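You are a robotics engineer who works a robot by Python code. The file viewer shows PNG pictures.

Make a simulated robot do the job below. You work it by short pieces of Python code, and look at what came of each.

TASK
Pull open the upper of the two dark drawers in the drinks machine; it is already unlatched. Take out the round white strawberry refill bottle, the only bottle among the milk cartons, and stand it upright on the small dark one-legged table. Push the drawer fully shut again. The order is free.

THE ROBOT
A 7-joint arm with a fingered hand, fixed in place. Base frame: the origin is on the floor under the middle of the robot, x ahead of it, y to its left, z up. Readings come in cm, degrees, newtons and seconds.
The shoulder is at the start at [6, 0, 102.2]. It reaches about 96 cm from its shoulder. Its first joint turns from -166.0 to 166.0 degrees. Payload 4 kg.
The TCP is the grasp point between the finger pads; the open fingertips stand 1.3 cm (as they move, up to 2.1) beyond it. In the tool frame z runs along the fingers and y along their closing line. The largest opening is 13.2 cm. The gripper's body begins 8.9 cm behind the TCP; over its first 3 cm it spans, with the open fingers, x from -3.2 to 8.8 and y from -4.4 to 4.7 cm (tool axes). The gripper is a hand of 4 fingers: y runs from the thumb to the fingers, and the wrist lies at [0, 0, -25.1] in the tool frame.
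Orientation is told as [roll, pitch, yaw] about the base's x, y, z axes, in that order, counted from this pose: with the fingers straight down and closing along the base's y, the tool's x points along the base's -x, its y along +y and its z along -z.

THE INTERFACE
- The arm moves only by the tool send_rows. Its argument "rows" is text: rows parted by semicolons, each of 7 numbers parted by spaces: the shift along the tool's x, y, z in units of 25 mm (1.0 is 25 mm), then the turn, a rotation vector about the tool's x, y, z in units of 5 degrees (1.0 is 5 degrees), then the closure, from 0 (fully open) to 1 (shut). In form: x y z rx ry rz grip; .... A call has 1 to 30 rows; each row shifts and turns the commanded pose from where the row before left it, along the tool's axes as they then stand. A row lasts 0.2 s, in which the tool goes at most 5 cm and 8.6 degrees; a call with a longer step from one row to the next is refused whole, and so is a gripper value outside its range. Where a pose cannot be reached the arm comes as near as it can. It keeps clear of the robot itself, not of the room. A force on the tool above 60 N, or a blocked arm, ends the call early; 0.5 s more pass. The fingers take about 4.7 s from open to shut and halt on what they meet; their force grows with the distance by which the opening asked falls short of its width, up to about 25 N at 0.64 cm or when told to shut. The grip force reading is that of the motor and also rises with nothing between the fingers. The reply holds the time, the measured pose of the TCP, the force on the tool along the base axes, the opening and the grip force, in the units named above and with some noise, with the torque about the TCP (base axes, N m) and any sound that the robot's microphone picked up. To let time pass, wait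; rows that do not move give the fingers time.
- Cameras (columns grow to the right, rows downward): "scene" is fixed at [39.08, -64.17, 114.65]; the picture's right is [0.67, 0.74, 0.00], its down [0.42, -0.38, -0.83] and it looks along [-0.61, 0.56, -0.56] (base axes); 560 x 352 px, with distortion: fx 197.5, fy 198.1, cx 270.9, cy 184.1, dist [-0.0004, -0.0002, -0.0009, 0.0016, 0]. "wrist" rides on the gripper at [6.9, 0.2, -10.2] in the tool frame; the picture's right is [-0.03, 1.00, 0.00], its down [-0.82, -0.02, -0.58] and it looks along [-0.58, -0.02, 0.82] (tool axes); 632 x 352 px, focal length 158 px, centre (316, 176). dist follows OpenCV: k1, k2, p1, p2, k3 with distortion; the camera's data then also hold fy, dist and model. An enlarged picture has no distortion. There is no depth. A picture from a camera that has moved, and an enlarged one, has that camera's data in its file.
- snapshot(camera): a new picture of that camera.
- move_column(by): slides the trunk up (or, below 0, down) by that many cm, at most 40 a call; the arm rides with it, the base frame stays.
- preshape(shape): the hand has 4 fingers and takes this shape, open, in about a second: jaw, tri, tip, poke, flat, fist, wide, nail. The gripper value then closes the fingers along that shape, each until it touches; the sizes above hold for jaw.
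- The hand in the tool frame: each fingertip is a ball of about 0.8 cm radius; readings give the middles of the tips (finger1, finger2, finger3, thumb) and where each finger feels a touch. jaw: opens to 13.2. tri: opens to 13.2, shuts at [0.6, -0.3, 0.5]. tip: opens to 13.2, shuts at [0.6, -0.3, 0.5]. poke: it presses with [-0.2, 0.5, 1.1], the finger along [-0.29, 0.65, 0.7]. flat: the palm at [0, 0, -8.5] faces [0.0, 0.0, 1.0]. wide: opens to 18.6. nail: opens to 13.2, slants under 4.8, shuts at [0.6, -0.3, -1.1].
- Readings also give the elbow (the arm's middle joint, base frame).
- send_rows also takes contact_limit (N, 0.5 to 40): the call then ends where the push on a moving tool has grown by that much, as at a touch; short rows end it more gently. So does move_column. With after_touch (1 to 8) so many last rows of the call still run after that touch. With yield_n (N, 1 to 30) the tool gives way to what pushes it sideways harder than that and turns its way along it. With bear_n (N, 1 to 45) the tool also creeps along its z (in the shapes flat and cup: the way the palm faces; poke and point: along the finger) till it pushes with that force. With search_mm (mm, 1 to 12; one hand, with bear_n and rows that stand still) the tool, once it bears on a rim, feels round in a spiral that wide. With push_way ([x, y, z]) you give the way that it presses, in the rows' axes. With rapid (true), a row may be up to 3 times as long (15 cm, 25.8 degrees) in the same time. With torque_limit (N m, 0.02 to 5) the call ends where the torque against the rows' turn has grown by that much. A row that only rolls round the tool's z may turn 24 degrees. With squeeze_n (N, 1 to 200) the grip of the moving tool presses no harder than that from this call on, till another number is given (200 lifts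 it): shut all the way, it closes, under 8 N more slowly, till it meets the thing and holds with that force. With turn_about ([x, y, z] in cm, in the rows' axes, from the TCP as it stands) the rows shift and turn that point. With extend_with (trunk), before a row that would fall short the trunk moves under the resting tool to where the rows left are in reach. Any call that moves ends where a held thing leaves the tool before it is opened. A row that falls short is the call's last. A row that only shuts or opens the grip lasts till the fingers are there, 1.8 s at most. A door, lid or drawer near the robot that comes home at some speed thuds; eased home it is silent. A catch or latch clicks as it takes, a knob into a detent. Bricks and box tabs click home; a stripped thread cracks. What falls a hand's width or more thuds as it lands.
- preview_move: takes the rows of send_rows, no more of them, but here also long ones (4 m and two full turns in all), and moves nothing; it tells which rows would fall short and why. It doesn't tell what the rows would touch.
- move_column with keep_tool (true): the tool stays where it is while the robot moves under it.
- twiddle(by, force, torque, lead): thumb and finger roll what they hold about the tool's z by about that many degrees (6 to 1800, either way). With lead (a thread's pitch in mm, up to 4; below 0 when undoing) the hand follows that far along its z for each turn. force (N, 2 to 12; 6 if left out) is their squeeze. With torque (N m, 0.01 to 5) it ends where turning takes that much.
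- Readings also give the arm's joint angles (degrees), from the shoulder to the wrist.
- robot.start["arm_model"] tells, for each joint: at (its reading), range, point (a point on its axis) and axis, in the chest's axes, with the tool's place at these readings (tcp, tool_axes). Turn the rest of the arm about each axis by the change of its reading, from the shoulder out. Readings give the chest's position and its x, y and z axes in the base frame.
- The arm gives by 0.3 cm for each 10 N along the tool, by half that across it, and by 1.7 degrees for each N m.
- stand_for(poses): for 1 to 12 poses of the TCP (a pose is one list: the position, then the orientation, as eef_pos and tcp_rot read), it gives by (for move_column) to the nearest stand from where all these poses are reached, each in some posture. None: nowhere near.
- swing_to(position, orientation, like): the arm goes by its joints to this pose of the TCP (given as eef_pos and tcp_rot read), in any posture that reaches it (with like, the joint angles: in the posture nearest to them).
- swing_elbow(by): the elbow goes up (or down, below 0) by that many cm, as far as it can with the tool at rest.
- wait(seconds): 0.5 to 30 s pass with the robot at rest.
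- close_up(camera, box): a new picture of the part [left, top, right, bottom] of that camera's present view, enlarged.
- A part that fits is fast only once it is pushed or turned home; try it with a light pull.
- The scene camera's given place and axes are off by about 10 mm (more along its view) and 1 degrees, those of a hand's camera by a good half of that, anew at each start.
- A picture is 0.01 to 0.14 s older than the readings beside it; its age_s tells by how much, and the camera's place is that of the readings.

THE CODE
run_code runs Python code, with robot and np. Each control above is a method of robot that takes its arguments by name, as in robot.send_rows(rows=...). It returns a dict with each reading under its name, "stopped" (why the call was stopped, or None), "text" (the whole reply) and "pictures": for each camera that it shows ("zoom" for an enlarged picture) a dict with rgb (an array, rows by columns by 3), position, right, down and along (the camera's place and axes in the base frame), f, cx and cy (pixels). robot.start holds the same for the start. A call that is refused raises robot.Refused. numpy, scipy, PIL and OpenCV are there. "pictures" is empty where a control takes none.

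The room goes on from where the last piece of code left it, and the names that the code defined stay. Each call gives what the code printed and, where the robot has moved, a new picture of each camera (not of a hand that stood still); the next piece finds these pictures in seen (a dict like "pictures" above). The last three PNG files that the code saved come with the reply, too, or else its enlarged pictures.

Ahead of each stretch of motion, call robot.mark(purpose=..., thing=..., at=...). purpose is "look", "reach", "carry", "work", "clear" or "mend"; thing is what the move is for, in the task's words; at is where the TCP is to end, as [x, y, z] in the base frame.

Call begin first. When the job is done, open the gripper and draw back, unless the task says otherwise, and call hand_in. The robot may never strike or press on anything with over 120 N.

Request:
begin()

```text
The code runs in /workdir/runs/start0.
t: 0.0
eef_pos: [-2.97, -45.82, 95.77]
tcp_rot: [0.0, 0.1, 0.1]
force: [0.5, -0.5, -0.3]
wrist_torque: [-0.03, 0.0, 0.0]
gripper_width: 13.2
grasp_force: 0.1
shape: jaw
fingertips: [[1.78, 7.5, 0.49], [-1.88, 7.42, 0.48], [-1.8, -7.35, 0.49], [1.74, -7.44, 0.5]]
joint angles: [56.7, 33.9, -62.2, 101.5, 32.9, 65.2, 140.4]
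elbow: [15.16, -20.1, 132.05]
trunk travel left (down, up): [-46.7, 12.3]
chest position: [0.11, -0.01, 102.3]
chest axes: [[1.0, -0.0001, -0.0001], [0.0001, 1.0, 0.0001], [0.0001, -0.0001, 1.0]]
at 0 s; pictures: scene, wrist
```

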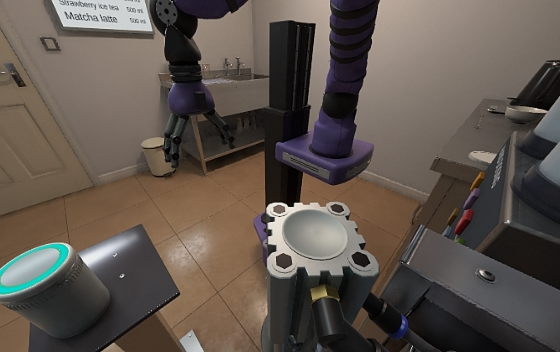

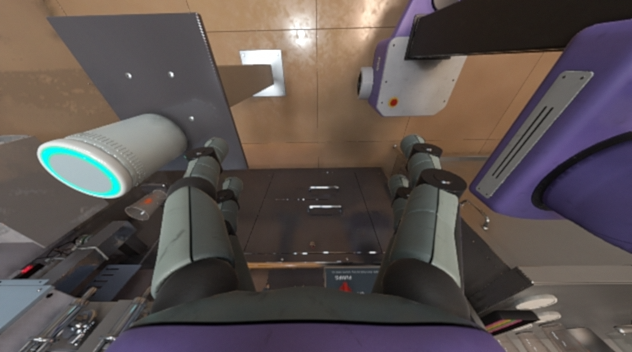

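```python
from PIL import Image
s=robot.start
print(s.keys())
for k,v in s.items():
    if k not in('pictures','text'): print(k,v)
for c,p in s['pictures'].items():
    print(c,{k:v for k,v in p.items() if k!='rgb'})
    im=Image.fromarray(p['rgb']); im.resize((im.width*3,im.height*3),Image.LANCZOS).save(c+'0.png')
```

```text
dict_keys(['stopped', 'text', 't', 'eef_pos', 'tcp_rot', 'force', 'wrist_torque', 'gripper_width', 'grasp_force', 'shape', 'fingertips', 'joint angles', 'elbow', 'trunk travel left (down, up)', 'chest position', 'chest axes', 'pictures', 'arm_model'])
stopped None
t 0.0
eef_pos [-2.97, -45.82, 95.77]
tcp_rot [0.0, 0.1, 0.1]
force [0.5, -0.5, -0.3]
wrist_torque [-0.03, 0.0, 0.0]
gripper_width 13.2
grasp_force 0.1
shape jaw
fingertips [[1.78, 7.5, 0.49], [-1.88, 7.42, 0.48], [-1.8, -7.35, 0.49], [1.74, -7.44, 0.5]]
joint angles [56.7, 33.9, -62.2, 101.5, 32.9, 65.2, 140.4]
elbow [15.16, -20.1, 132.05]
trunk travel left (down, up) [-46.7, 12.3]
chest position [0.11, -0.01, 102.3]
chest axes [[1.0, -0.0001, -0.0001], [0.0001, 1.0, 0.0001], [0.0001, -0.0001, 1.0]]
arm_model {'at': [56.74, 33.86, -62.25, 101.5, 32.94, 65.15, 140.39], 'range': [[-164.0, 164.0], [-84.0, 118.0], [-147.0, 147.0], [2.0, 147.0], [-164.0, 164.0], [-115.0, 115.0], [-172.0, 172.0]], 'point': [[5.99, 0.0, -16.54], [5.99, 0.01, 0.02], [9.38, -5.16, 9.23], [15.3, -20.24, 29.74], [9.92, -29.96, 28.16], [-3.07, -45.68, 18.73], [-3.07, -45.68, 11.73]], 'axis': [[0.0001, -0.0001, -1.0], [0.8362, 0.5485, 0.0], [0.3055, -0.4658, 0.8305], [0.7925, -0.3592, -0.4929], [-0.5782, -0.6996, -0.4198], [0.7706, -0.6373, 0.0007], [0.0003, -0.0008, -1.0]], 'slides': [False, False, False, False, False, False, False], 'tcp': [-3.07, -45.7, -6.4], 'tool_axes': [[-1.0, -0.0003, -0.0003], [-0.0003, 1.0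, -0.0008], [0.0003, -0.0008, -1.0]]}
scene {'position': array([ 39.08, -64.17, 114.65]), 'right': array([0.6729, 0.7397, 0.    ]), 'down': array([ 0.4168, -0.3792, -0.8262]), 'along': array([-0.6111,  0.5559, -0.5634]), 'f': 197.5, 'cx': 270.9, 'cy': 184.1, 'fy': 198.1, 'dist': array([-0.0004, -0.0002, -0.0009,  0.0016,  0.    ]), 'model': 'radial', 'age_s': 0.095}
wrist {'position': array([ -9.98, -45.48, 105.88]), 'right': array([0.0253, 0.9997, 0.    ]), 'down': array([ 0.8161, -0.0207,  0.5775]), 'along': array([ 0.5773, -0.0147, -0.8164]), 'f': 158.0, 'cx': 316.0, 'cy': 176.0, 'age_s': 0.098}
at 0 s; pictures: scene0.png, wrist0.png
```

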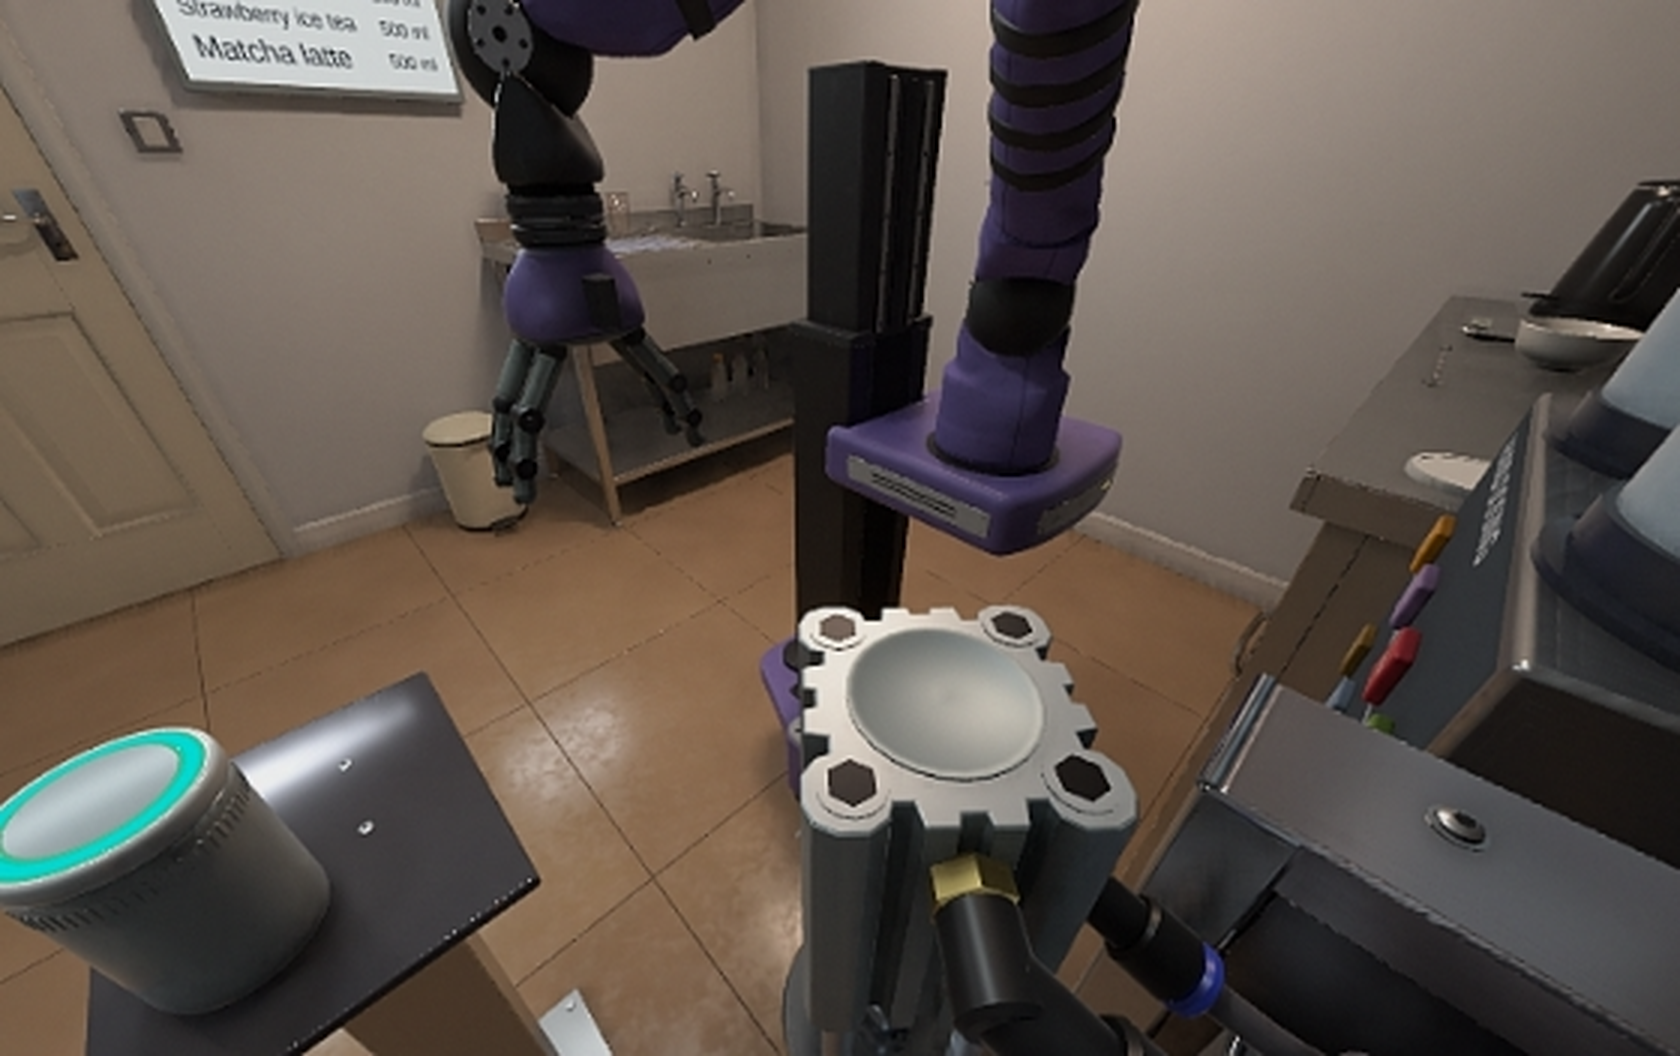

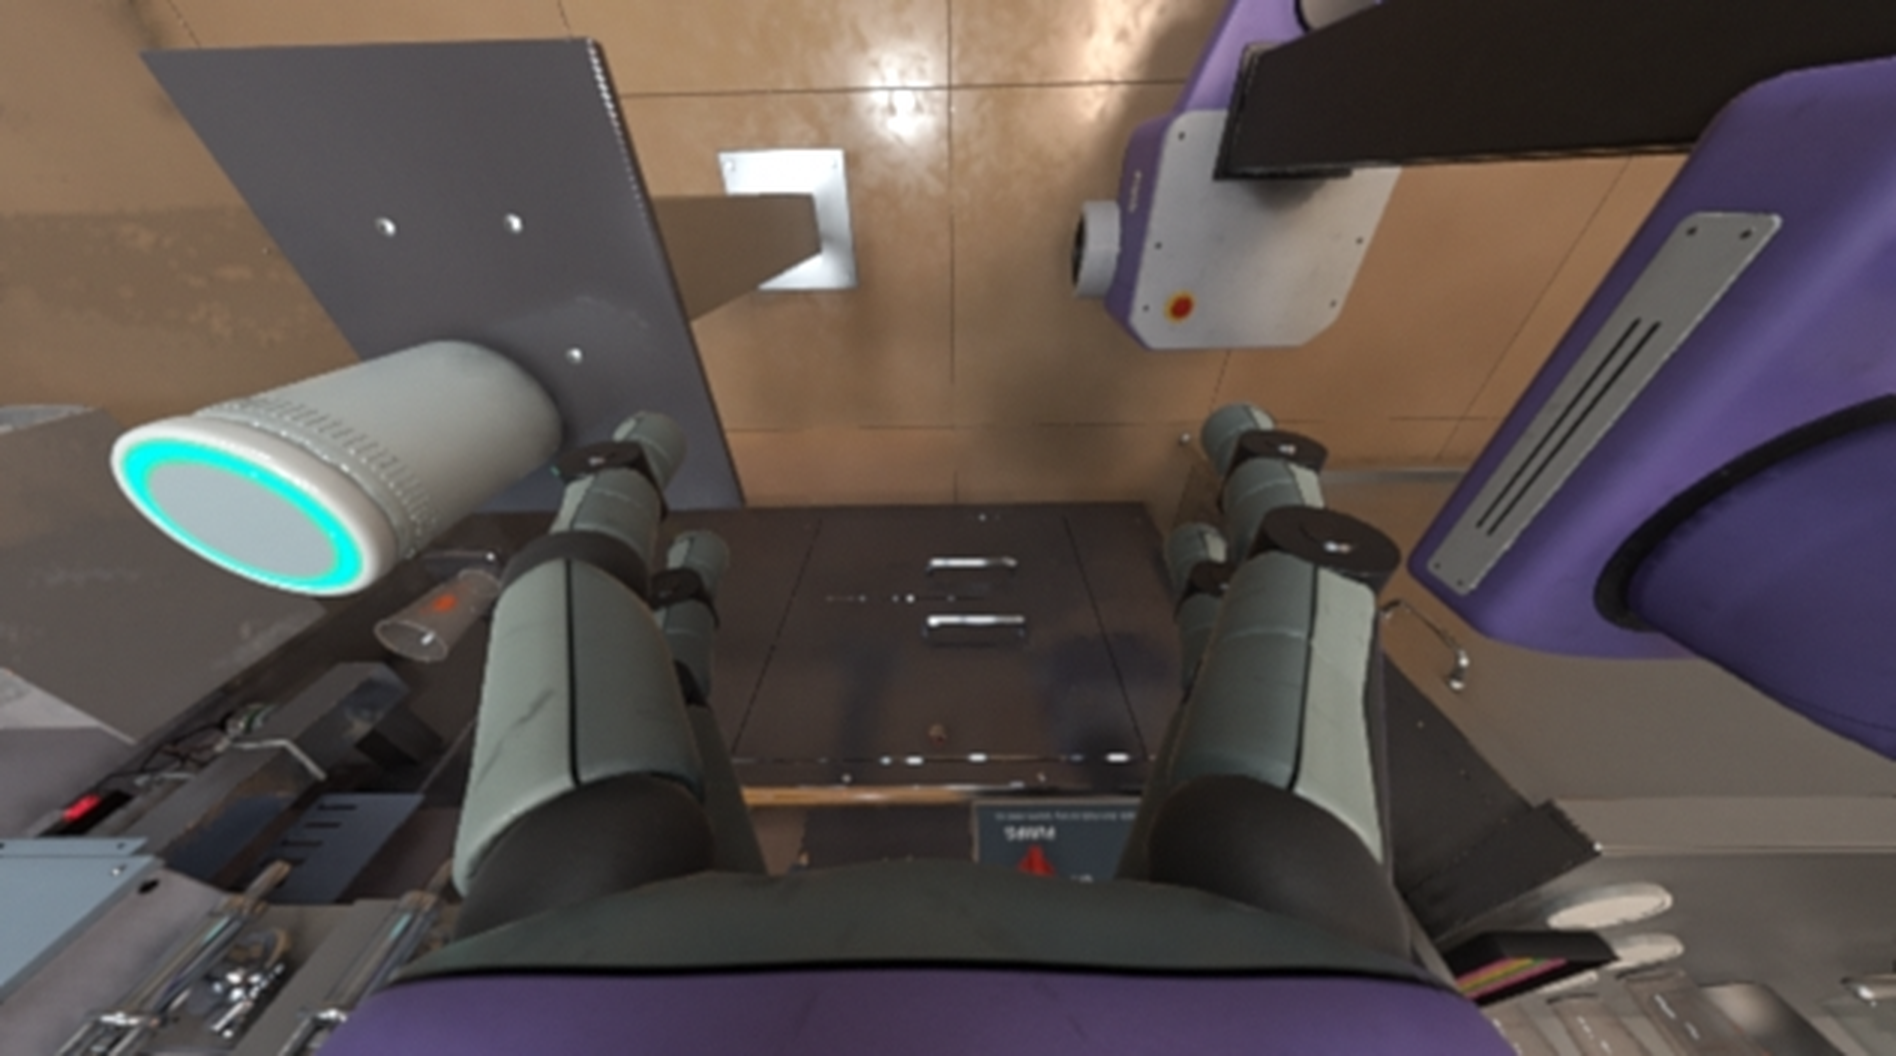

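```python
def save(p,name,k=1,gamma=1.0):
    a=p['rgb']
    if gamma!=1: a=(255*(a/255.)**gamma).astype(np.uint8)
    im=Image.fromarray(a)
    if k!=1: im=im.resize((int(im.width*k),int(im.height*k)),Image.LANCZOS)
    im.save(name)
def zoom(cam,box,name,k=2,gamma=1.0):
    r=robot.close_up(camera=cam,box=box); p=r['pictures']['zoom']; save(p,name,k,gamma)
    print(name,p['rgb'].shape,{k:v for k,v in p.items() if k!='rgb'})
    return p
z1=zoom('wrist',[230,160,400,300],'z1.png',2,0.7)
z2=zoom('wrist',[0,150,200,352],'z2.png',2,0.7)
z3=zoom('scene',[250,170,560,352],'z3.png',2,0.7)
```

```text
z1.png (352, 632, 3) {'position': array([ -9.98, -45.48, 105.88]), 'right': array([0.0253, 0.9997, 0.    ]), 'down': array([ 0.8161, -0.0207,  0.5775]), 'along': array([ 0.5773, -0.0147, -0.8164]), 'f': 397.4, 'cx': 318.5, 'cy': 40.2, 'age_s': 0.098}
z2.png (352, 632, 3) {'position': array([ -9.98, -45.48, 105.88]), 'right': array([0.0253, 0.9997, 0.    ]), 'down': array([ 0.8161, -0.0207,  0.5775]), 'along': array([ 0.5773, -0.0147, -0.8164]), 'f': 275.4, 'cx': 550.7, 'cy': 45.3, 'age_s': 0.098}
z3.png (350, 560, 3) {'position': array([ 39.08, -64.17, 114.65]), 'right': array([0.6729, 0.7397, 0.    ]), 'down': array([ 0.4168, -0.3792, -0.8262]), 'along': array([-0.6111,  0.5559, -0.5634]), 'f': 357.6, 'cx': 38.2, 'cy': 35.7, 'age_s': 0.095}
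at 0 s; pictures: z1.png, z2.png, z3.png
```

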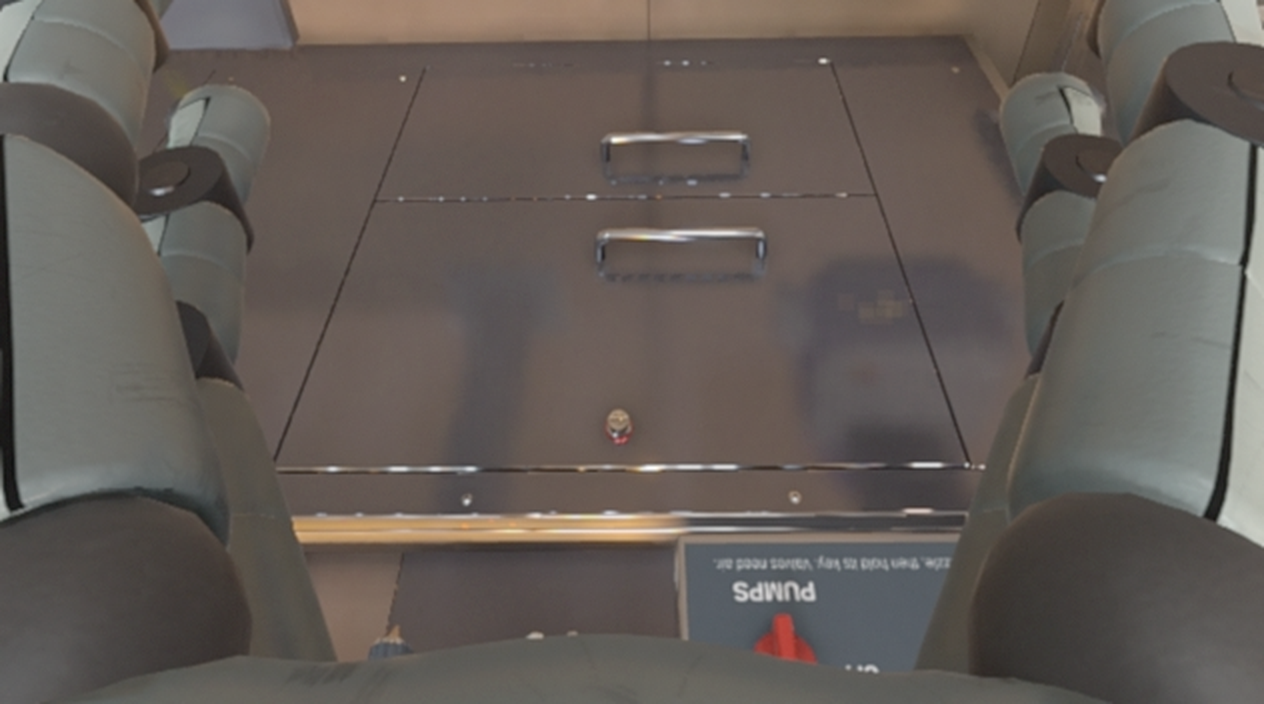

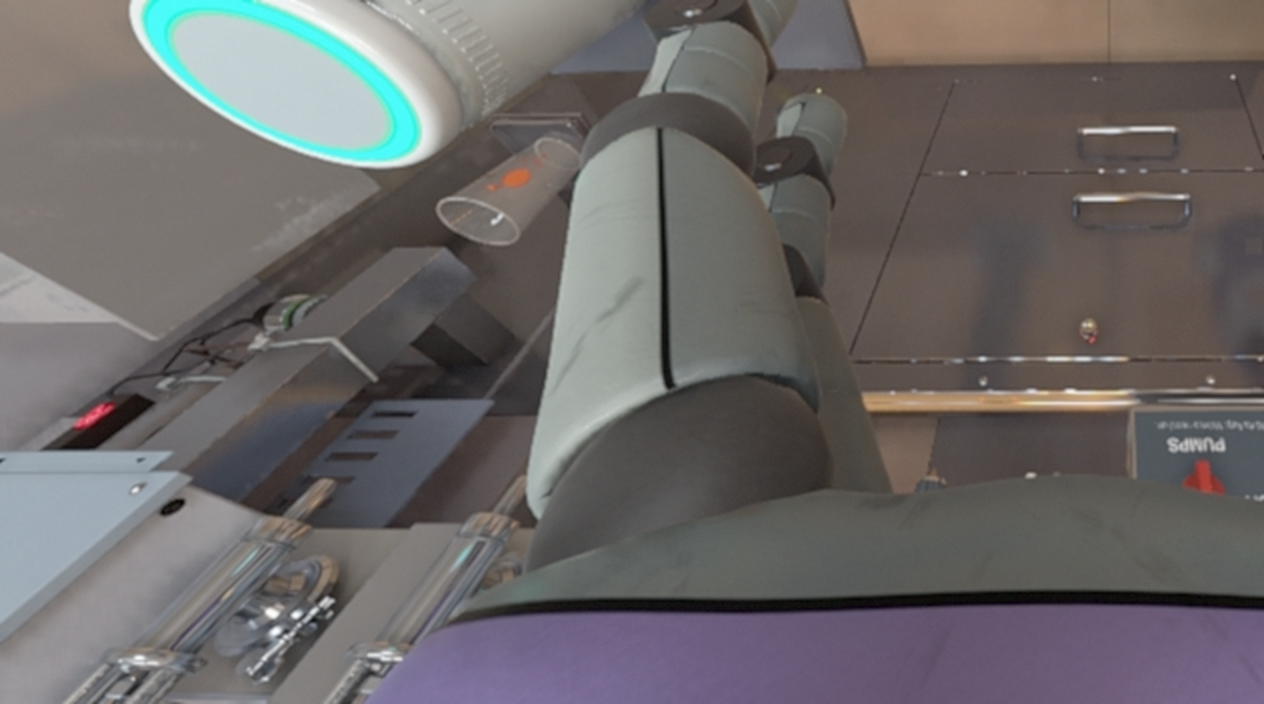

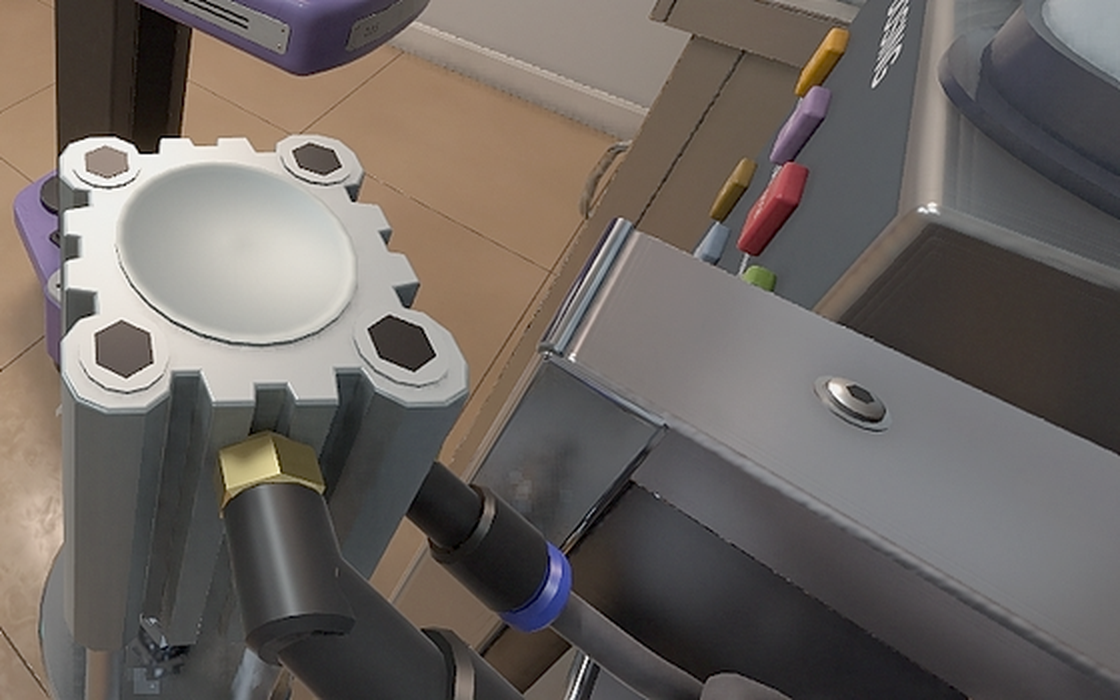

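```python
from scipy.spatial.transform import Rotation as Rot
np.set_printoptions(precision=2,suppress=True)
def ray(p,u,v):
    d=np.array(p['along'])+(u-p['cx'])/p['f']*np.array(p['right'])+(v-p['cy'])/p.get('fy',p['f'])*np.array(p['down'])
    return np.array(p['position'],float),d/np.linalg.norm(d)
def hit(p,u,v,ax,val):
    o,d=ray(p,u,v); return o+d*(val-o[ax])/d[ax]
def tri(*obs):
    A=np.zeros((3,3));b=np.zeros(3);rs=[ray(*o) for o in obs]
    for o,d in rs:
        M=np.eye(3)-np.outer(d,d);A+=M;b+=M@o
    x=np.linalg.solve(A,b)
    return x,[round(float(np.linalg.norm(np.cross(x-o,d))),2) for o,d in rs]
def proj(p,x):
    d=np.array(x,float)-p['position'];z=d@p['along']
    return np.array([p['cx']+p['f']*(d@p['right'])/z,p['cy']+p.get('fy',p['f'])*(d@p['down'])/z])
S0=s['pictures']['scene'];W0=s['pictures']['wrist']
print('corner',tri((S0,427/3,674/3),(W0,592/3,39/3)))
print('corner2',tri((S0,538/3,881/3),(W0,742/3,505/3)))
print('screw',tri((S0,345/3,764/3),(W0,514/3,223/3)))
print('screw2',tri((S0,366/3,827/3),(W0,574/3,355/3)))
print('speaker top',tri((S0,95/3,803/3),(W0,240/3,510/3)))
print('foot',tri((S0,577/3,990/3),(W0,857/3,288/3)))
print('floor line',hit(z1,300/2,45/2,2,0),hit(z1,965/2,35/2,2,0))
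for X in (50,54,57):
    print(X,[hit(z1,u/2,v/2,0,X) for u,v in [(425,68),(832,62),(375,201),(875,194),(275,468),(969,465),(601,255),(762,252),(619,428),(300,517),(300,545)]])
```

```text
corner (array([-17.07, -64.01,  71.62]), [0.45, 0.45])
corner2 (array([ 10.73, -63.64,  72.53]), [0.44, 0.44])
screw (array([ -9.33, -71.8 ,  72.47]), [0.46, 0.46])
screw2 (array([ -1.69, -71.68,  72.67]), [0.4, 0.4])
speaker top (array([  1.39, -79.23,  87.14]), [0.03, 0.03])
foot (array([ -0.17, -62.02,  31.97]), [3.53, 3.53])
floor line [  56.69 -100.51    0.  ] [57.47  4.26  0.  ]
50 [array([ 50.  , -75.7 ,  17.13]), array([ 50.  , -20.94,  17.73]), array([ 50.  , -75.56,  42.78]), array([ 50.  , -21.39,  43.14]), array([ 50.  , -75.36,  72.6 ]), array([ 50.  , -21.5 ,  73.11]), array([ 50.  , -50.6 ,  51.13]), array([ 50.  , -34.55,  51.11]), array([ 50.  , -48.46,  69.66]), array([ 50.  , -72.07,  76.38]), array([ 50.  , -71.38,  78.36])]
54 [array([ 54.  , -77.71,  11.21]), array([ 54.  , -19.3 ,  11.85]), array([ 54.  , -77.56,  38.58]), array([ 54.  , -19.79,  38.95]), array([ 54.  , -77.35,  70.38]), array([ 54.  , -19.9 ,  70.92]), array([ 54.  , -50.95,  47.48]), array([ 54.  , -33.82,  47.45]), array([ 54.  , -48.66,  67.24]), array([ 54.  , -73.85,  74.41]), array([ 54.  , -73.11,  76.53])]
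57 [array([ 57.  , -79.22,   6.77]), array([ 57.  , -18.07,   7.44]), array([ 57.  , -79.07,  35.42]), array([ 57.  , -18.58,  35.81]), array([ 57.  , -78.85,  68.71]), array([ 57.  , -18.7 ,  69.28]), array([ 57.  , -51.2 ,  44.74]), array([ 57.  , -33.27,  44.72]), array([ 57.  , -48.81,  65.43]), array([ 57.  , -75.18,  72.94]), array([ 57.  , -74.4 ,  75.15])]
at 0 s; pictures: none, as the robot has not moved
```

```python
print([hit(W0,u/3,v/3,2,0.5) for u,v in [(720,150),(843,149),(857,288)]])
print([hit(z1,u/2,v/2,2,0.5) for u,v in [(550,270),(555,330)]])
print('table',[hit(W0,u/3,v/3,2,72.3) for u,v in [(141,51),(592,39),(742,505),(386,226),(514,223),(574,355),(450,342),(562,430)]])
for Z in (15,20,25,30):
    print(Z,hit(W0,1181/3,306/3,2,Z),hit(z1,862/2,375/2,2,Z))
z4=zoom('wrist',[290,180,370,225],'z4.png',2,0.7)
z5=zoom('wrist',[240,230,390,300],'z5.png',2,0.7)
z6=zoom('wrist',[400,130,632,352],'z6.png',2,0.7)
```

```text
[array([-17.05, -85.01,   0.5 ]), array([-16.65, -63.59,   0.5 ]), array([  5.15, -64.12,   0.5 ])]
[array([109.46, -65.52,   0.5 ]), array([127.91, -66.11,   0.5 ])]
table [array([-16.88, -86.23,  72.3 ]), array([-16.72, -63.18,  72.3 ]), array([ 10.97, -63.3 ,  72.3 ]), array([ -9.2 , -79.13,  72.3 ]), array([ -9.16, -71.39,  72.3 ]), array([ -1.5, -71.5,  72.3]), array([ -2.56, -79.51,  72.3 ]), array([  3.94, -75.07,  72.3 ])]
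15 [ 7.37 -4.81 15.  ] [123.84  -6.16  15.  ]
20 [ 6.42 -7.05 20.  ] [116.48  -8.32  20.  ]
25 [ 5.46 -9.28 25.  ] [109.12 -10.48  25.  ]
30 [  4.51 -11.52  30.  ] [101.75 -12.65  30.  ]
z4.png (352, 632, 3) {'position': array([ -9.98, -45.48, 105.88]), 'right': array([0.03, 1.  , 0.  ]), 'down': array([ 0.82, -0.02,  0.58]), 'along': array([ 0.58, -0.01, -0.82]), 'f': 1236.3, 'cx': 206.5, 'cy': -31.3, 'age_s': 0.098}
z5.png (352, 632, 3) {'position': array([ -9.98, -45.48, 105.88]), 'right': array([0.03, 1.  , 0.  ]), 'down': array([ 0.82, -0.02,  0.58]), 'along': array([ 0.58, -0.01, -0.82]), 'f': 665.9, 'cx': 320.2, 'cy': -199.0, 'age_s': 0.098}
z6.png (352, 632, 3) {'position': array([ -9.98, -45.48, 105.88]), 'right': array([0.03, 1.  , 0.  ]), 'down': array([ 0.82, -0.02,  0.58]), 'along': array([ 0.58, -0.01, -0.82]), 'f': 250.6, 'cx': 131.0, 'cy': 72.9, 'age_s': 0.098}
at 0 s; pictures: z4.png, z5.png, z6.png
```

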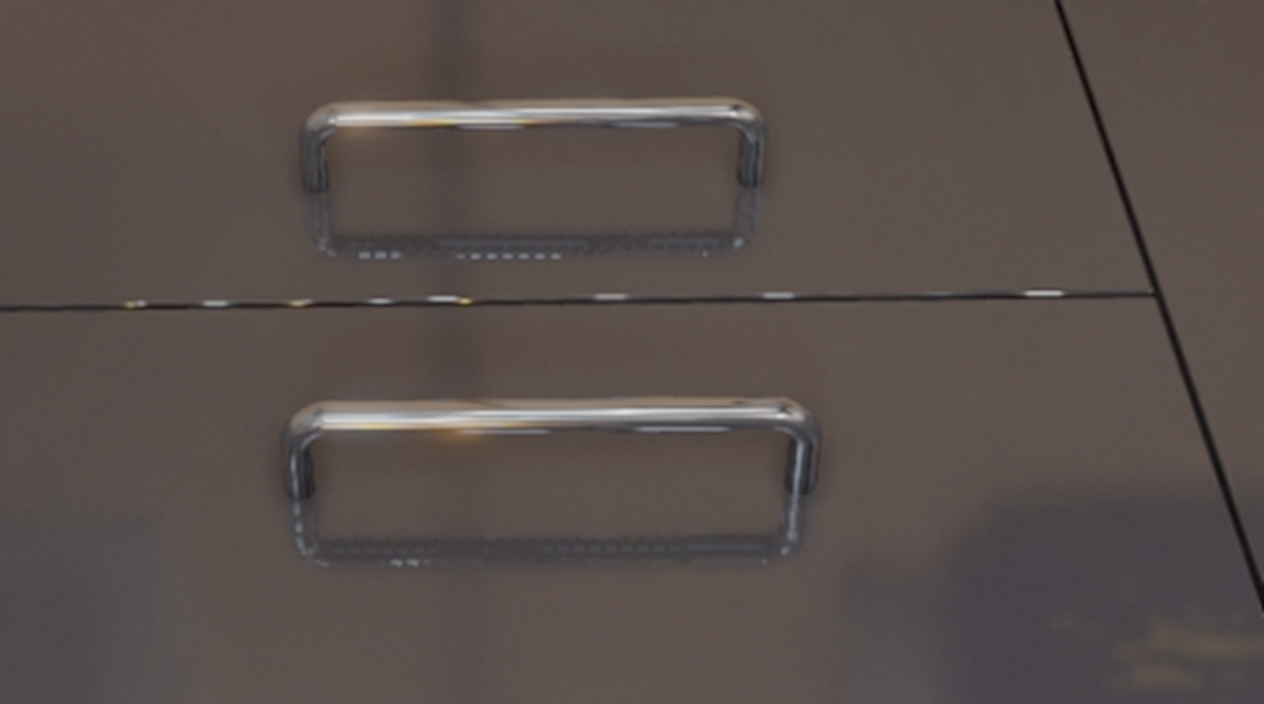

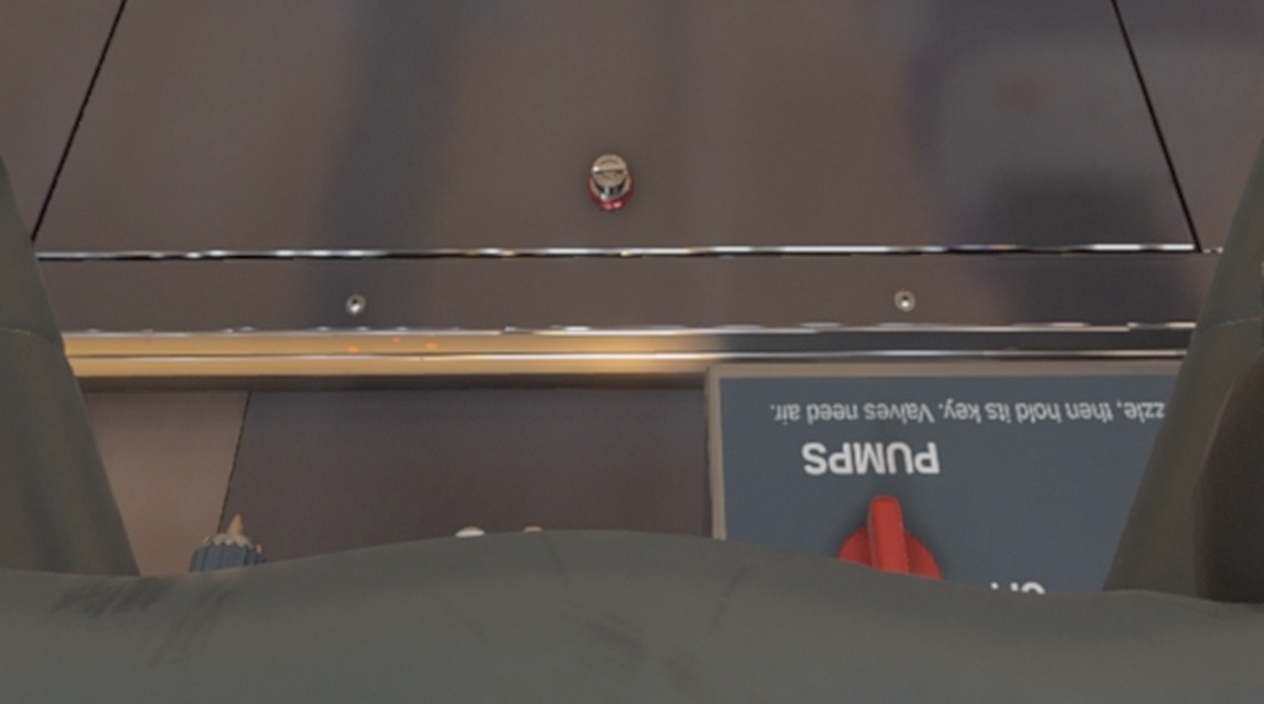

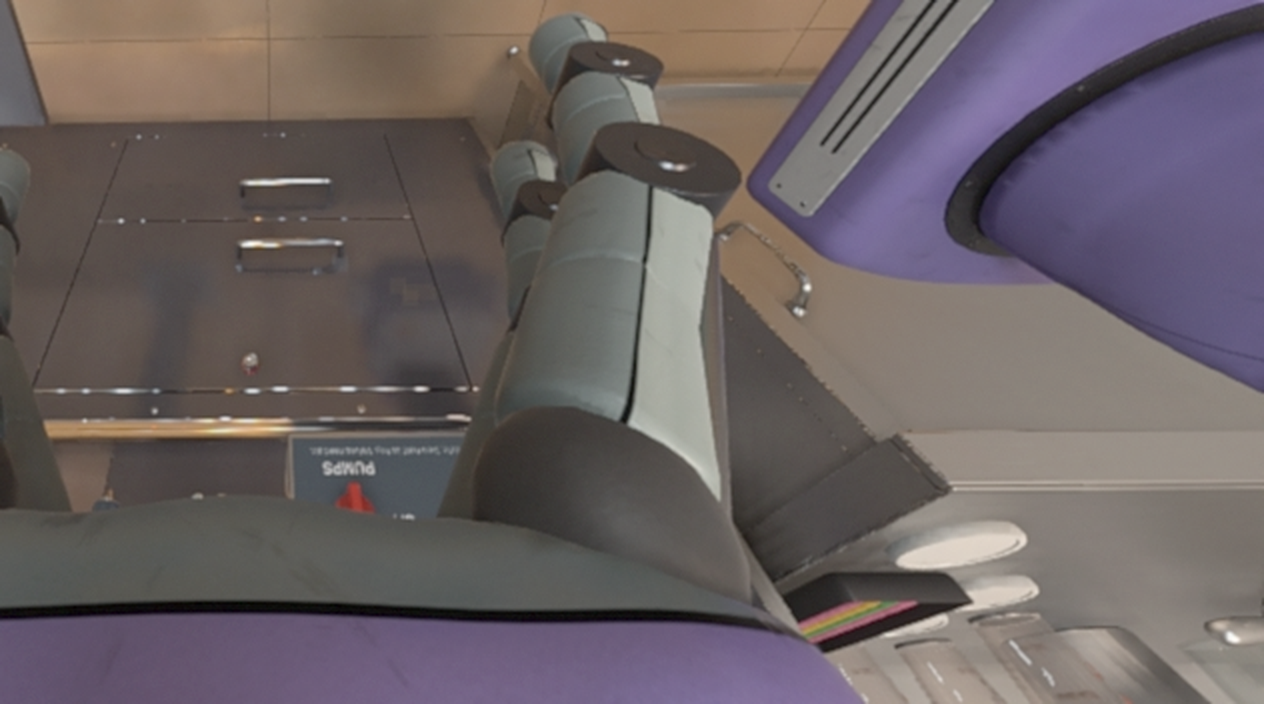

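```python
print('feet',hit(z4,300/2,490/2,0,57.3),hit(z4,802/2,485/2,0,57.3))
zz=hit(z4,550/2,487/2,0,57.3)[2]
print('bar',hit(z4,550/2,416/2,2,zz))
print('nozzle tip',[hit(z5,237/2,515/2,0,X) for X in (33,36,40,50)])
print('cyl top',[hit(S0,318,232,2,Z) for Z in (110,107.5,105,100)])
print('panel corner',[hit(z5,708/2,366/2,0,X) for X in (38,42,46,50)])
print('panel top corner',[hit(z3,928/2,210/2,1,Y) for Y in (-44,-42,-40)])
print('bracket',[hit(z3,548/2,350/2,2,Z) for Z in (108,105,100)],[hit(z3,622/2,220/2,2,Z) for Z in (108,105,100)])
am=s['arm_model']
q0=np.array(am['at']);PT=np.array(am['point']);AX=np.array(am['axis']);AX/=np.linalg.norm(AX,axis=1)[:,None];RG=np.array(am['range'])
R0=np.diag([-1.,1,-1])
def rpy2R(r): return Rot.from_euler('xyz',r,degrees=True).as_matrix()@R0
def R2rpy(R): return Rot.from_matrix(R@R0.T).as_euler('xyz',degrees=True)
def fk(q,h):
    R=np.eye(3);t=np.zeros(3);pts=[]
    for i in range(7):
        pts.append(R@PT[i]+t)
        Ri=Rot.from_rotvec(AX[i]*np.radians(q[i]-q0[i])).as_matrix()
        t=t+R@(PT[i]-Ri@PT[i]);R=R@Ri
    o=np.array([0.1,0,h])
    return R@np.array(am['tcp'])+t+o,R@np.array(am['tool_axes']).T,np.array(pts)+o
from scipy.optimize import least_squares
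def ik(p,R,h,qi):
    def f(q):
        a,b,_=fk(q,h)
        return np.r_[a-p,Rot.from_matrix(b@R.T).as_rotvec()*30,(q-qi)*0.003]
    r=least_squares(f,np.clip(qi,RG[:,0]+.1,RG[:,1]-.1),bounds=(RG[:,0],RG[:,1]))
    return r.x,np.linalg.norm(r.fun[:6])
def frame(z,x):
    z=np.array(z,float);z/=np.linalg.norm(z);x=np.array(x,float);x-=z*(x@z);x/=np.linalg.norm(x)
    return np.c_[x,np.cross(z,x),z]
def slerp(Ra,Rb,t): return Ra@Rot.from_rotvec(Rot.from_matrix(Ra.T@Rb).as_rotvec()*t).as_matrix()
p0=np.array(s['eef_pos']);Rs=rpy2R(s['tcp_rot'])
for h in (80,70):
  for pit in (15,30):
    for sx in (1,-1):
        a=np.radians(pit);Rh=frame([np.cos(a),0,-np.sin(a)],[0,sx,0])
        q=q0.copy();pa=p0+[0,0,h-102.3];pb=np.array([52.5,-42.3,45.5])
        for t in np.linspace(0,1,12): q,e=ik(pa+(pb-pa)*t,slerp(Rs,Rh,t),h,q)
        print(h,pit,sx,'grasp',q.round(),round(e,2),fk(q,h)[2][3].round())
        for t in np.linspace(0,1,10): q,e=ik(pb+[-42*t,0,0],Rh,h,q)
        print('      end',q.round(),round(e,2),fk(q,h)[2][3].round())
        if h==80: print(robot.stand_for(poses=[list(pb)+list(R2rpy(Rh)),list(pb+[-20,0,0])+list(R2rpy(Rh)),list(pb+[-42,0,0])+list(R2rpy(Rh))])['text'])
```

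```text
feet [ 57.3  -51.25  44.92] [ 57.3  -33.3   45.09]
bar [ 53.69 -42.31  44.98]
nozzle tip [array([ 33.  , -58.11,  89.87]), array([ 36.  , -58.99,  88.76]), array([ 40.  , -60.16,  87.27]), array([ 50.  , -63.1 ,  83.54])]
cyl top [array([ 36.95, -60.27, 110.  ]), array([ 35.8 , -58.17, 107.5 ]), array([ 34.66, -56.07, 105.  ]), array([ 32.36, -51.87, 100.  ])]
panel corner [array([ 38.  , -44.37,  83.64]), array([ 42.  , -44.28,  81.79]), array([ 46.  , -44.19,  79.94]), array([ 50.  , -44.1 ,  78.08])]
panel top corner [array([ 43.09, -44.  , 103.94]), array([ 43.49, -42.  , 102.88]), array([ 43.88, -40.  , 101.82])]
bracket [array([ 39.04, -57.44, 108.  ]), array([ 39.03, -54.4 , 105.  ]), array([ 39.  , -49.34, 100.  ])] [array([ 38.98, -54.75, 108.  ]), array([ 38.93, -50.5 , 105.  ]), array([ 38.86, -43.41, 100.  ])]
80 15 1 grasp [ 97.  94.  47.  93.  90.  27. 172.] 1.86 [  4. -37.  75.]
      end [ 89.  86. -34.  98.  90. 109. 172.] 3.81 [  5. -37.  80.]
by: -20.0
80 15 -1 grasp [ 54.  80. -10.  89. 121.  77.  16.] 0.0 [ 27. -30.  83.]
      end [ 89.  87. -34.  91.  90. 109.   3.] 0.0 [  5. -37.  79.]
by: -20.0
80 30 1 grasp [100.  93.  58.  95.  90.   1. 172.] 0.89 [  3. -37.  76.]
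      end [ 85.  77. -35. 107.  90.  94. 172.] 3.85 [  7. -37.  85.]
by: -20.0
80 30 -1 grasp [ 51.  72. -12.  93. 116.  61.  22.] 0.0 [ 28. -29.  88.]
      end [ 86.  76. -33. 100.  86.  92.   3.] 0.0 [  6. -37.  86.]
by: -20.0
70 15 1 grasp [106.  91.  62. 103.  90.  12. 172.] 1.44 [ -1. -36.  68.]
      end [ 84.  75. -41. 108.  86. 115. 172.] 4.31 [  7. -37.  77.]
70 15 -1 grasp [ 53.  65. -12. 100. 119.  77.  20.] 0.0 [ 27. -28.  82.]
      end [ 89.  71. -34. 102.  82. 108.   5.] 0.0 [  5. -36.  79.]
70 30 1 grasp [102.  83.  64. 101. 137.  -4. 134.] 0.0 [  1. -37.  73.]
      end [163.  95.  75. 108. 141. -52.  99.] 0.0 [-28. -14.  66.]
70 30 -1 grasp [ 50.  58. -13. 101. 111.  60.  28.] 0.0 [ 27. -26.  87.]
      end [ 87.  61. -33. 108.  77.  91.   8.] 0.0 [  6. -34.  85.]
at 0 s; pictures: scene, wrist
```

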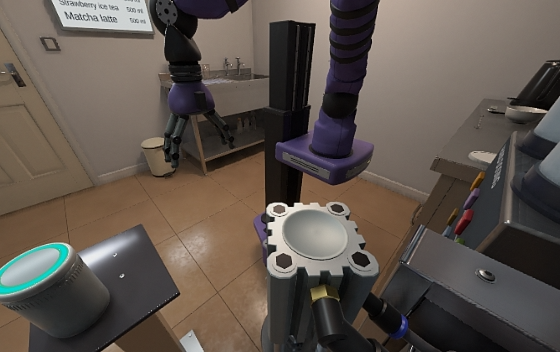

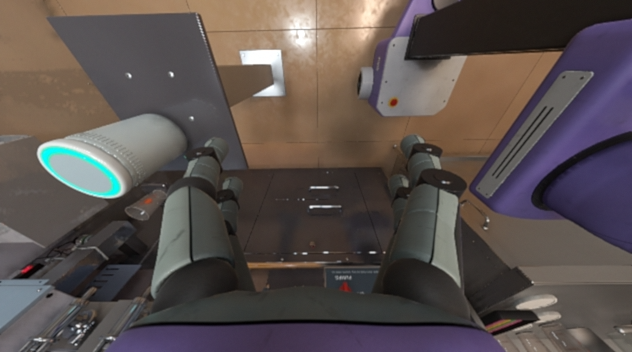

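```python
from scipy.interpolate import PchipInterpolator
last=dict(s)
def show(r):
    global last
    last=r
    for k in ('stopped','t','eef_pos','tcp_rot','force','wrist_torque','gripper_width','grasp_force','fingertips','joint angles','elbow'): print(k,r.get(k),end=' | ')
    print({k:v for k,v in r.items() if k not in ('stopped','t','eef_pos','tcp_rot','force','wrist_torque','gripper_width','grasp_force','fingertips','joint angles','elbow','text','pictures','chest axes','shape','trunk travel left (down, up)')})
    return r
def cur(): return np.array(last['eef_pos'],float),rpy2R(last['tcp_rot'])
def torows(poses,start=None):
    p,R=start or cur();out=[]
    for pn,Rn,g in poses:
        d=R.T@(pn-p)/2.5;w=np.degrees(Rot.from_matrix(R.T@Rn).as_rotvec())/5
        out.append(' '.join('%.4f'%v for v in (*d,*w,g)));p,R=pn,Rn
    return '; '.join(out)
def ease(n,a=0.25):
    t=(np.arange(n)+.5)/n;v=np.minimum(1,np.minimum(t,1-t)/a);return np.cumsum(v)/v.sum()
def line(pb,Rb,g,n,a=0.25):
    pa,Ra=cur();return [(pa+(np.array(pb)-pa)*t,slerp(Ra,Rb,t),g) for t in ease(n,a)]
a=np.radians(20);Rh=frame([np.cos(a),0,-np.sin(a)],[0,-1,0])
bar=np.array([53.7,-42.3,45.0]);pre=bar-Rh[:,2]*9
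robot.mark(purpose='reach',thing='handle of the upper drawer',at=[float(v) for v in pre])
show(robot.move_column(by=-22))
W1=robot.snapshot(camera='wrist')['pictures']['wrist'];save(W1,'w1.png',3,0.7)
z7=zoom('wrist',[230,190,400,300],'z7.png',2,0.7)
rows=torows(line(pre,Rh,0.75,19))
print(robot.preview_move(rows=rows)['text'])
```

```text
stopped None | t 3.3 | eef_pos [-3.08, -45.79, 73.95] | tcp_rot [0.0, 0.1, 0.1] | force [0.8, 0.5, 0.1] | wrist_torque [0.01, 0.0, 0.0] | gripper_width 13.2 | grasp_force 0.1 | fingertips [[1.78, 7.5, 0.49], [-1.88, 7.42, 0.48], [-1.8, -7.35, 0.49], [1.74, -7.44, 0.5]] | joint angles [56.7, 33.8, -62.2, 101.5, 32.9, 65.2, 140.5] | elbow [15.45, -20.14, 110.06] | {'chest position': [-0.05, -0.11, 80.25]}
z7.png (352, 632, 3) {'position': array([ -9.86, -45.47,  84.  ]), 'right': array([ 0.03,  1.  , -0.  ]), 'down': array([ 0.82, -0.02,  0.58]), 'along': array([ 0.58, -0.02, -0.82]), 'f': 505.7, 'cx': 319.2, 'cy': -44.8, 'age_s': 0.079}
every row is in reach
fingertips at the last pose, as now bent (base frame): [[43.3, -44.1, 40.9], [43.3, -40.5, 40.9], [48.3, -40.5, 54.8], [48.3, -44.1, 54.8]]
at 3 s; pictures: scene, wrist, w1.png, z7.png
```

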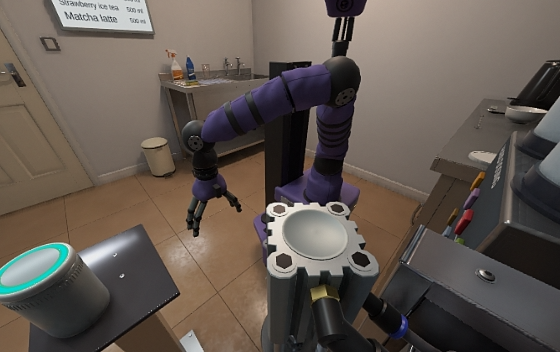

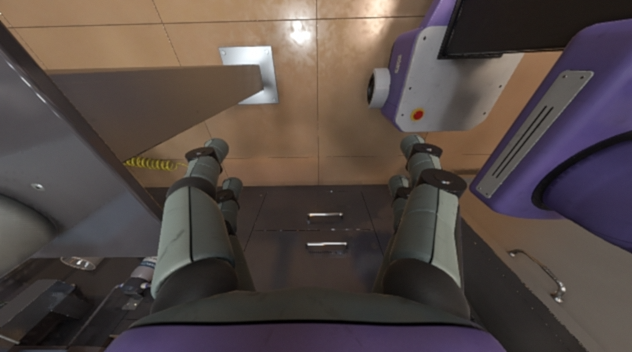

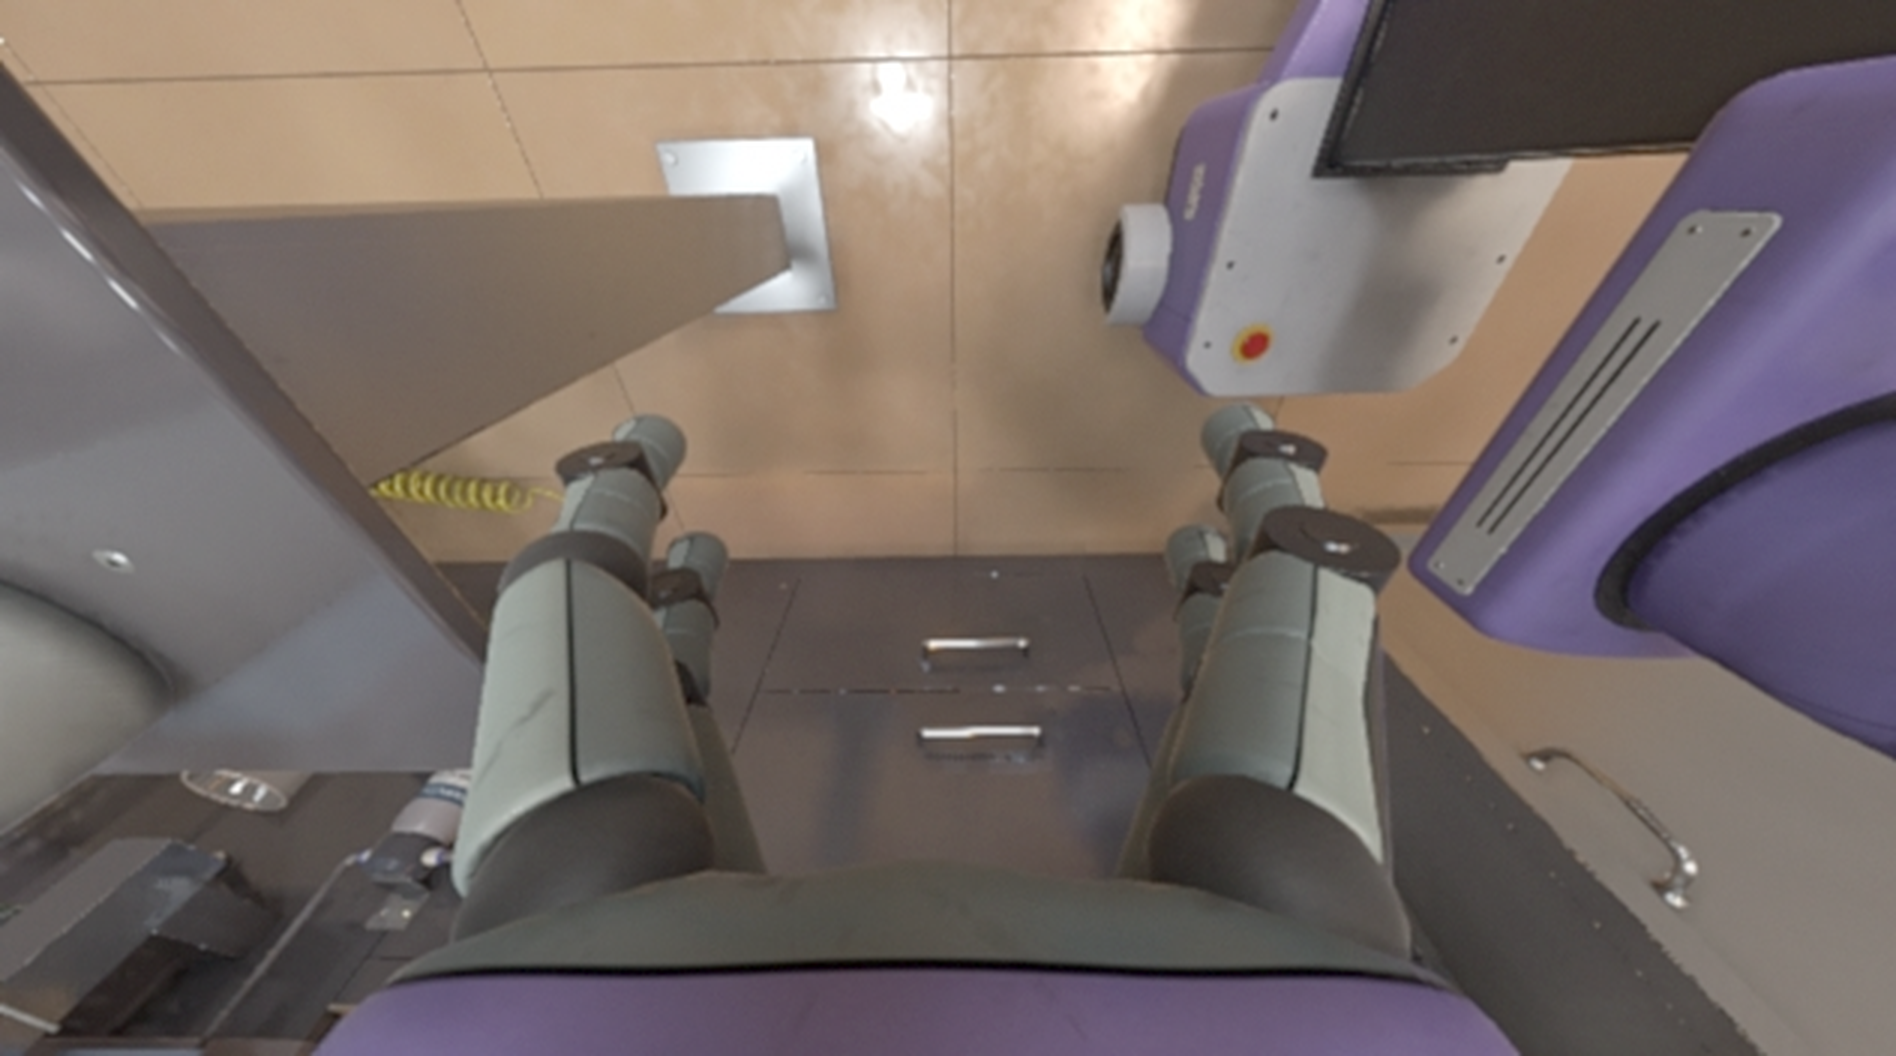

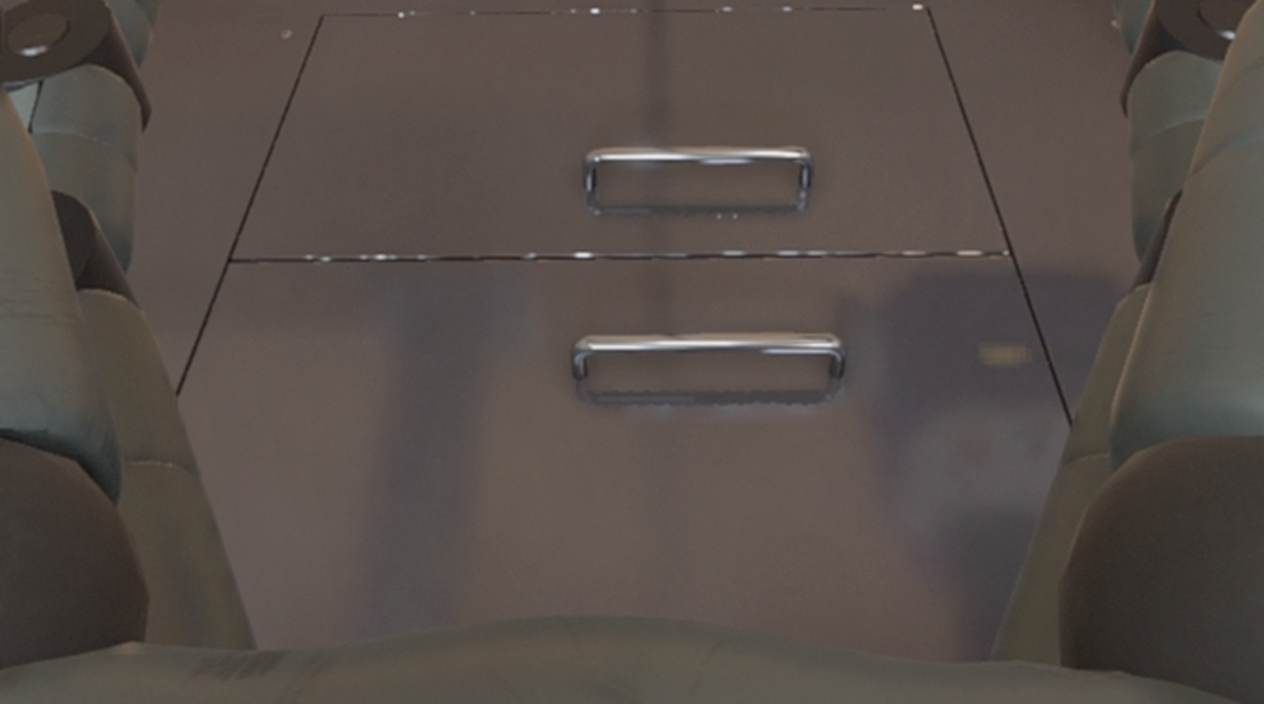

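```python
print('bar',tri((z4,551/2,416/2),(z7,708/2,343/2)))
print('corner L',tri((z1,375/2,201/2),(z7,230/2,261/2)))
print('corner R',tri((z4,1157/2,294/2),(z7,1011/2,254/2)))
print('foot',tri((z4,300/2,490/2),(z7,580/2,374/2)))
print('base corner',tri((W0,1150/3,348/3),(W1,1203/3,395/3)))
print('estop',tri((W0,1181/3,306/3),(W1,1253/3,343/3)))
print('platform corner',[hit(W0,1410/3,565/3,2,Z) for Z in (78,80,82)])
print('screw',tri((W0,574/3,355/3),(W1,114/3,560/3)))
print('foot plate',tri((W0,857/3,288/3),(W1,836/3,309/3)))
```

```text
bar (array([ 53.23, -42.4 ,  45.42]), [0.11, 0.11])
corner L (array([ 56.17, -78.65,  36.29]), [0.0, 0.0])
corner R (array([ 56.84, -18.72,  36.22]), [0.15, 0.15])
foot (array([ 56.6 , -51.25,  45.54]), [0.06, 0.06])
base corner (array([ 12.88, -11.78,  21.99]), [0.42, 0.42])
estop (array([ 5.71, -9.26, 24.74]), [0.22, 0.22])
platform corner [array([ 14.08, -10.85,  78.  ]), array([ 12.35, -13.33,  80.  ]), array([ 10.63, -15.82,  82.  ])]
screw (array([ -1.54, -71.01,  72.88]), [0.11, 0.11])
foot plate (array([  4.9 , -63.8 ,   2.28]), [0.0, 0.0])
at 3 s; pictures: none, as the robot has not moved
```

```python
bar=np.array([53.3,-42.4,45.3]);pre=bar-Rh[:,2]*9
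robot.mark(purpose='reach',thing='handle of the upper drawer',at=[float(v) for v in pre])
show(robot.send_rows(rows=torows(line(pre,Rh,0.75,19))))
W2=robot.snapshot(camera='wrist')['pictures']['wrist'];save(W2,'w2.png',3,0.7)
```

```text
stopped None | t 7.6 | eef_pos [45.06, -42.33, 48.39] | tcp_rot [-70.0, 0.0, 89.8] | force [0.2, 0.6, 0.1] | wrist_torque [0.01, 0.01, -0.01] | gripper_width 3.23 | grasp_force 0.0 | fingertips [[1.77, 2.43, 0.5], [-1.88, 2.39, 0.52], [-1.84, -2.4, 0.49], [1.81, -2.48, 0.49]] | joint angles [65.3, 70.8, -5.8, 100.5, 109.9, 71.9, 10.7] | elbow [20.88, -33.09, 89.05] | {"joints allow a turn about the tool's z of": [160.0, -220.0], 'chest position': [-0.05, -0.11, 80.25]}
at 8 s; pictures: scene, wrist, w2.png
```

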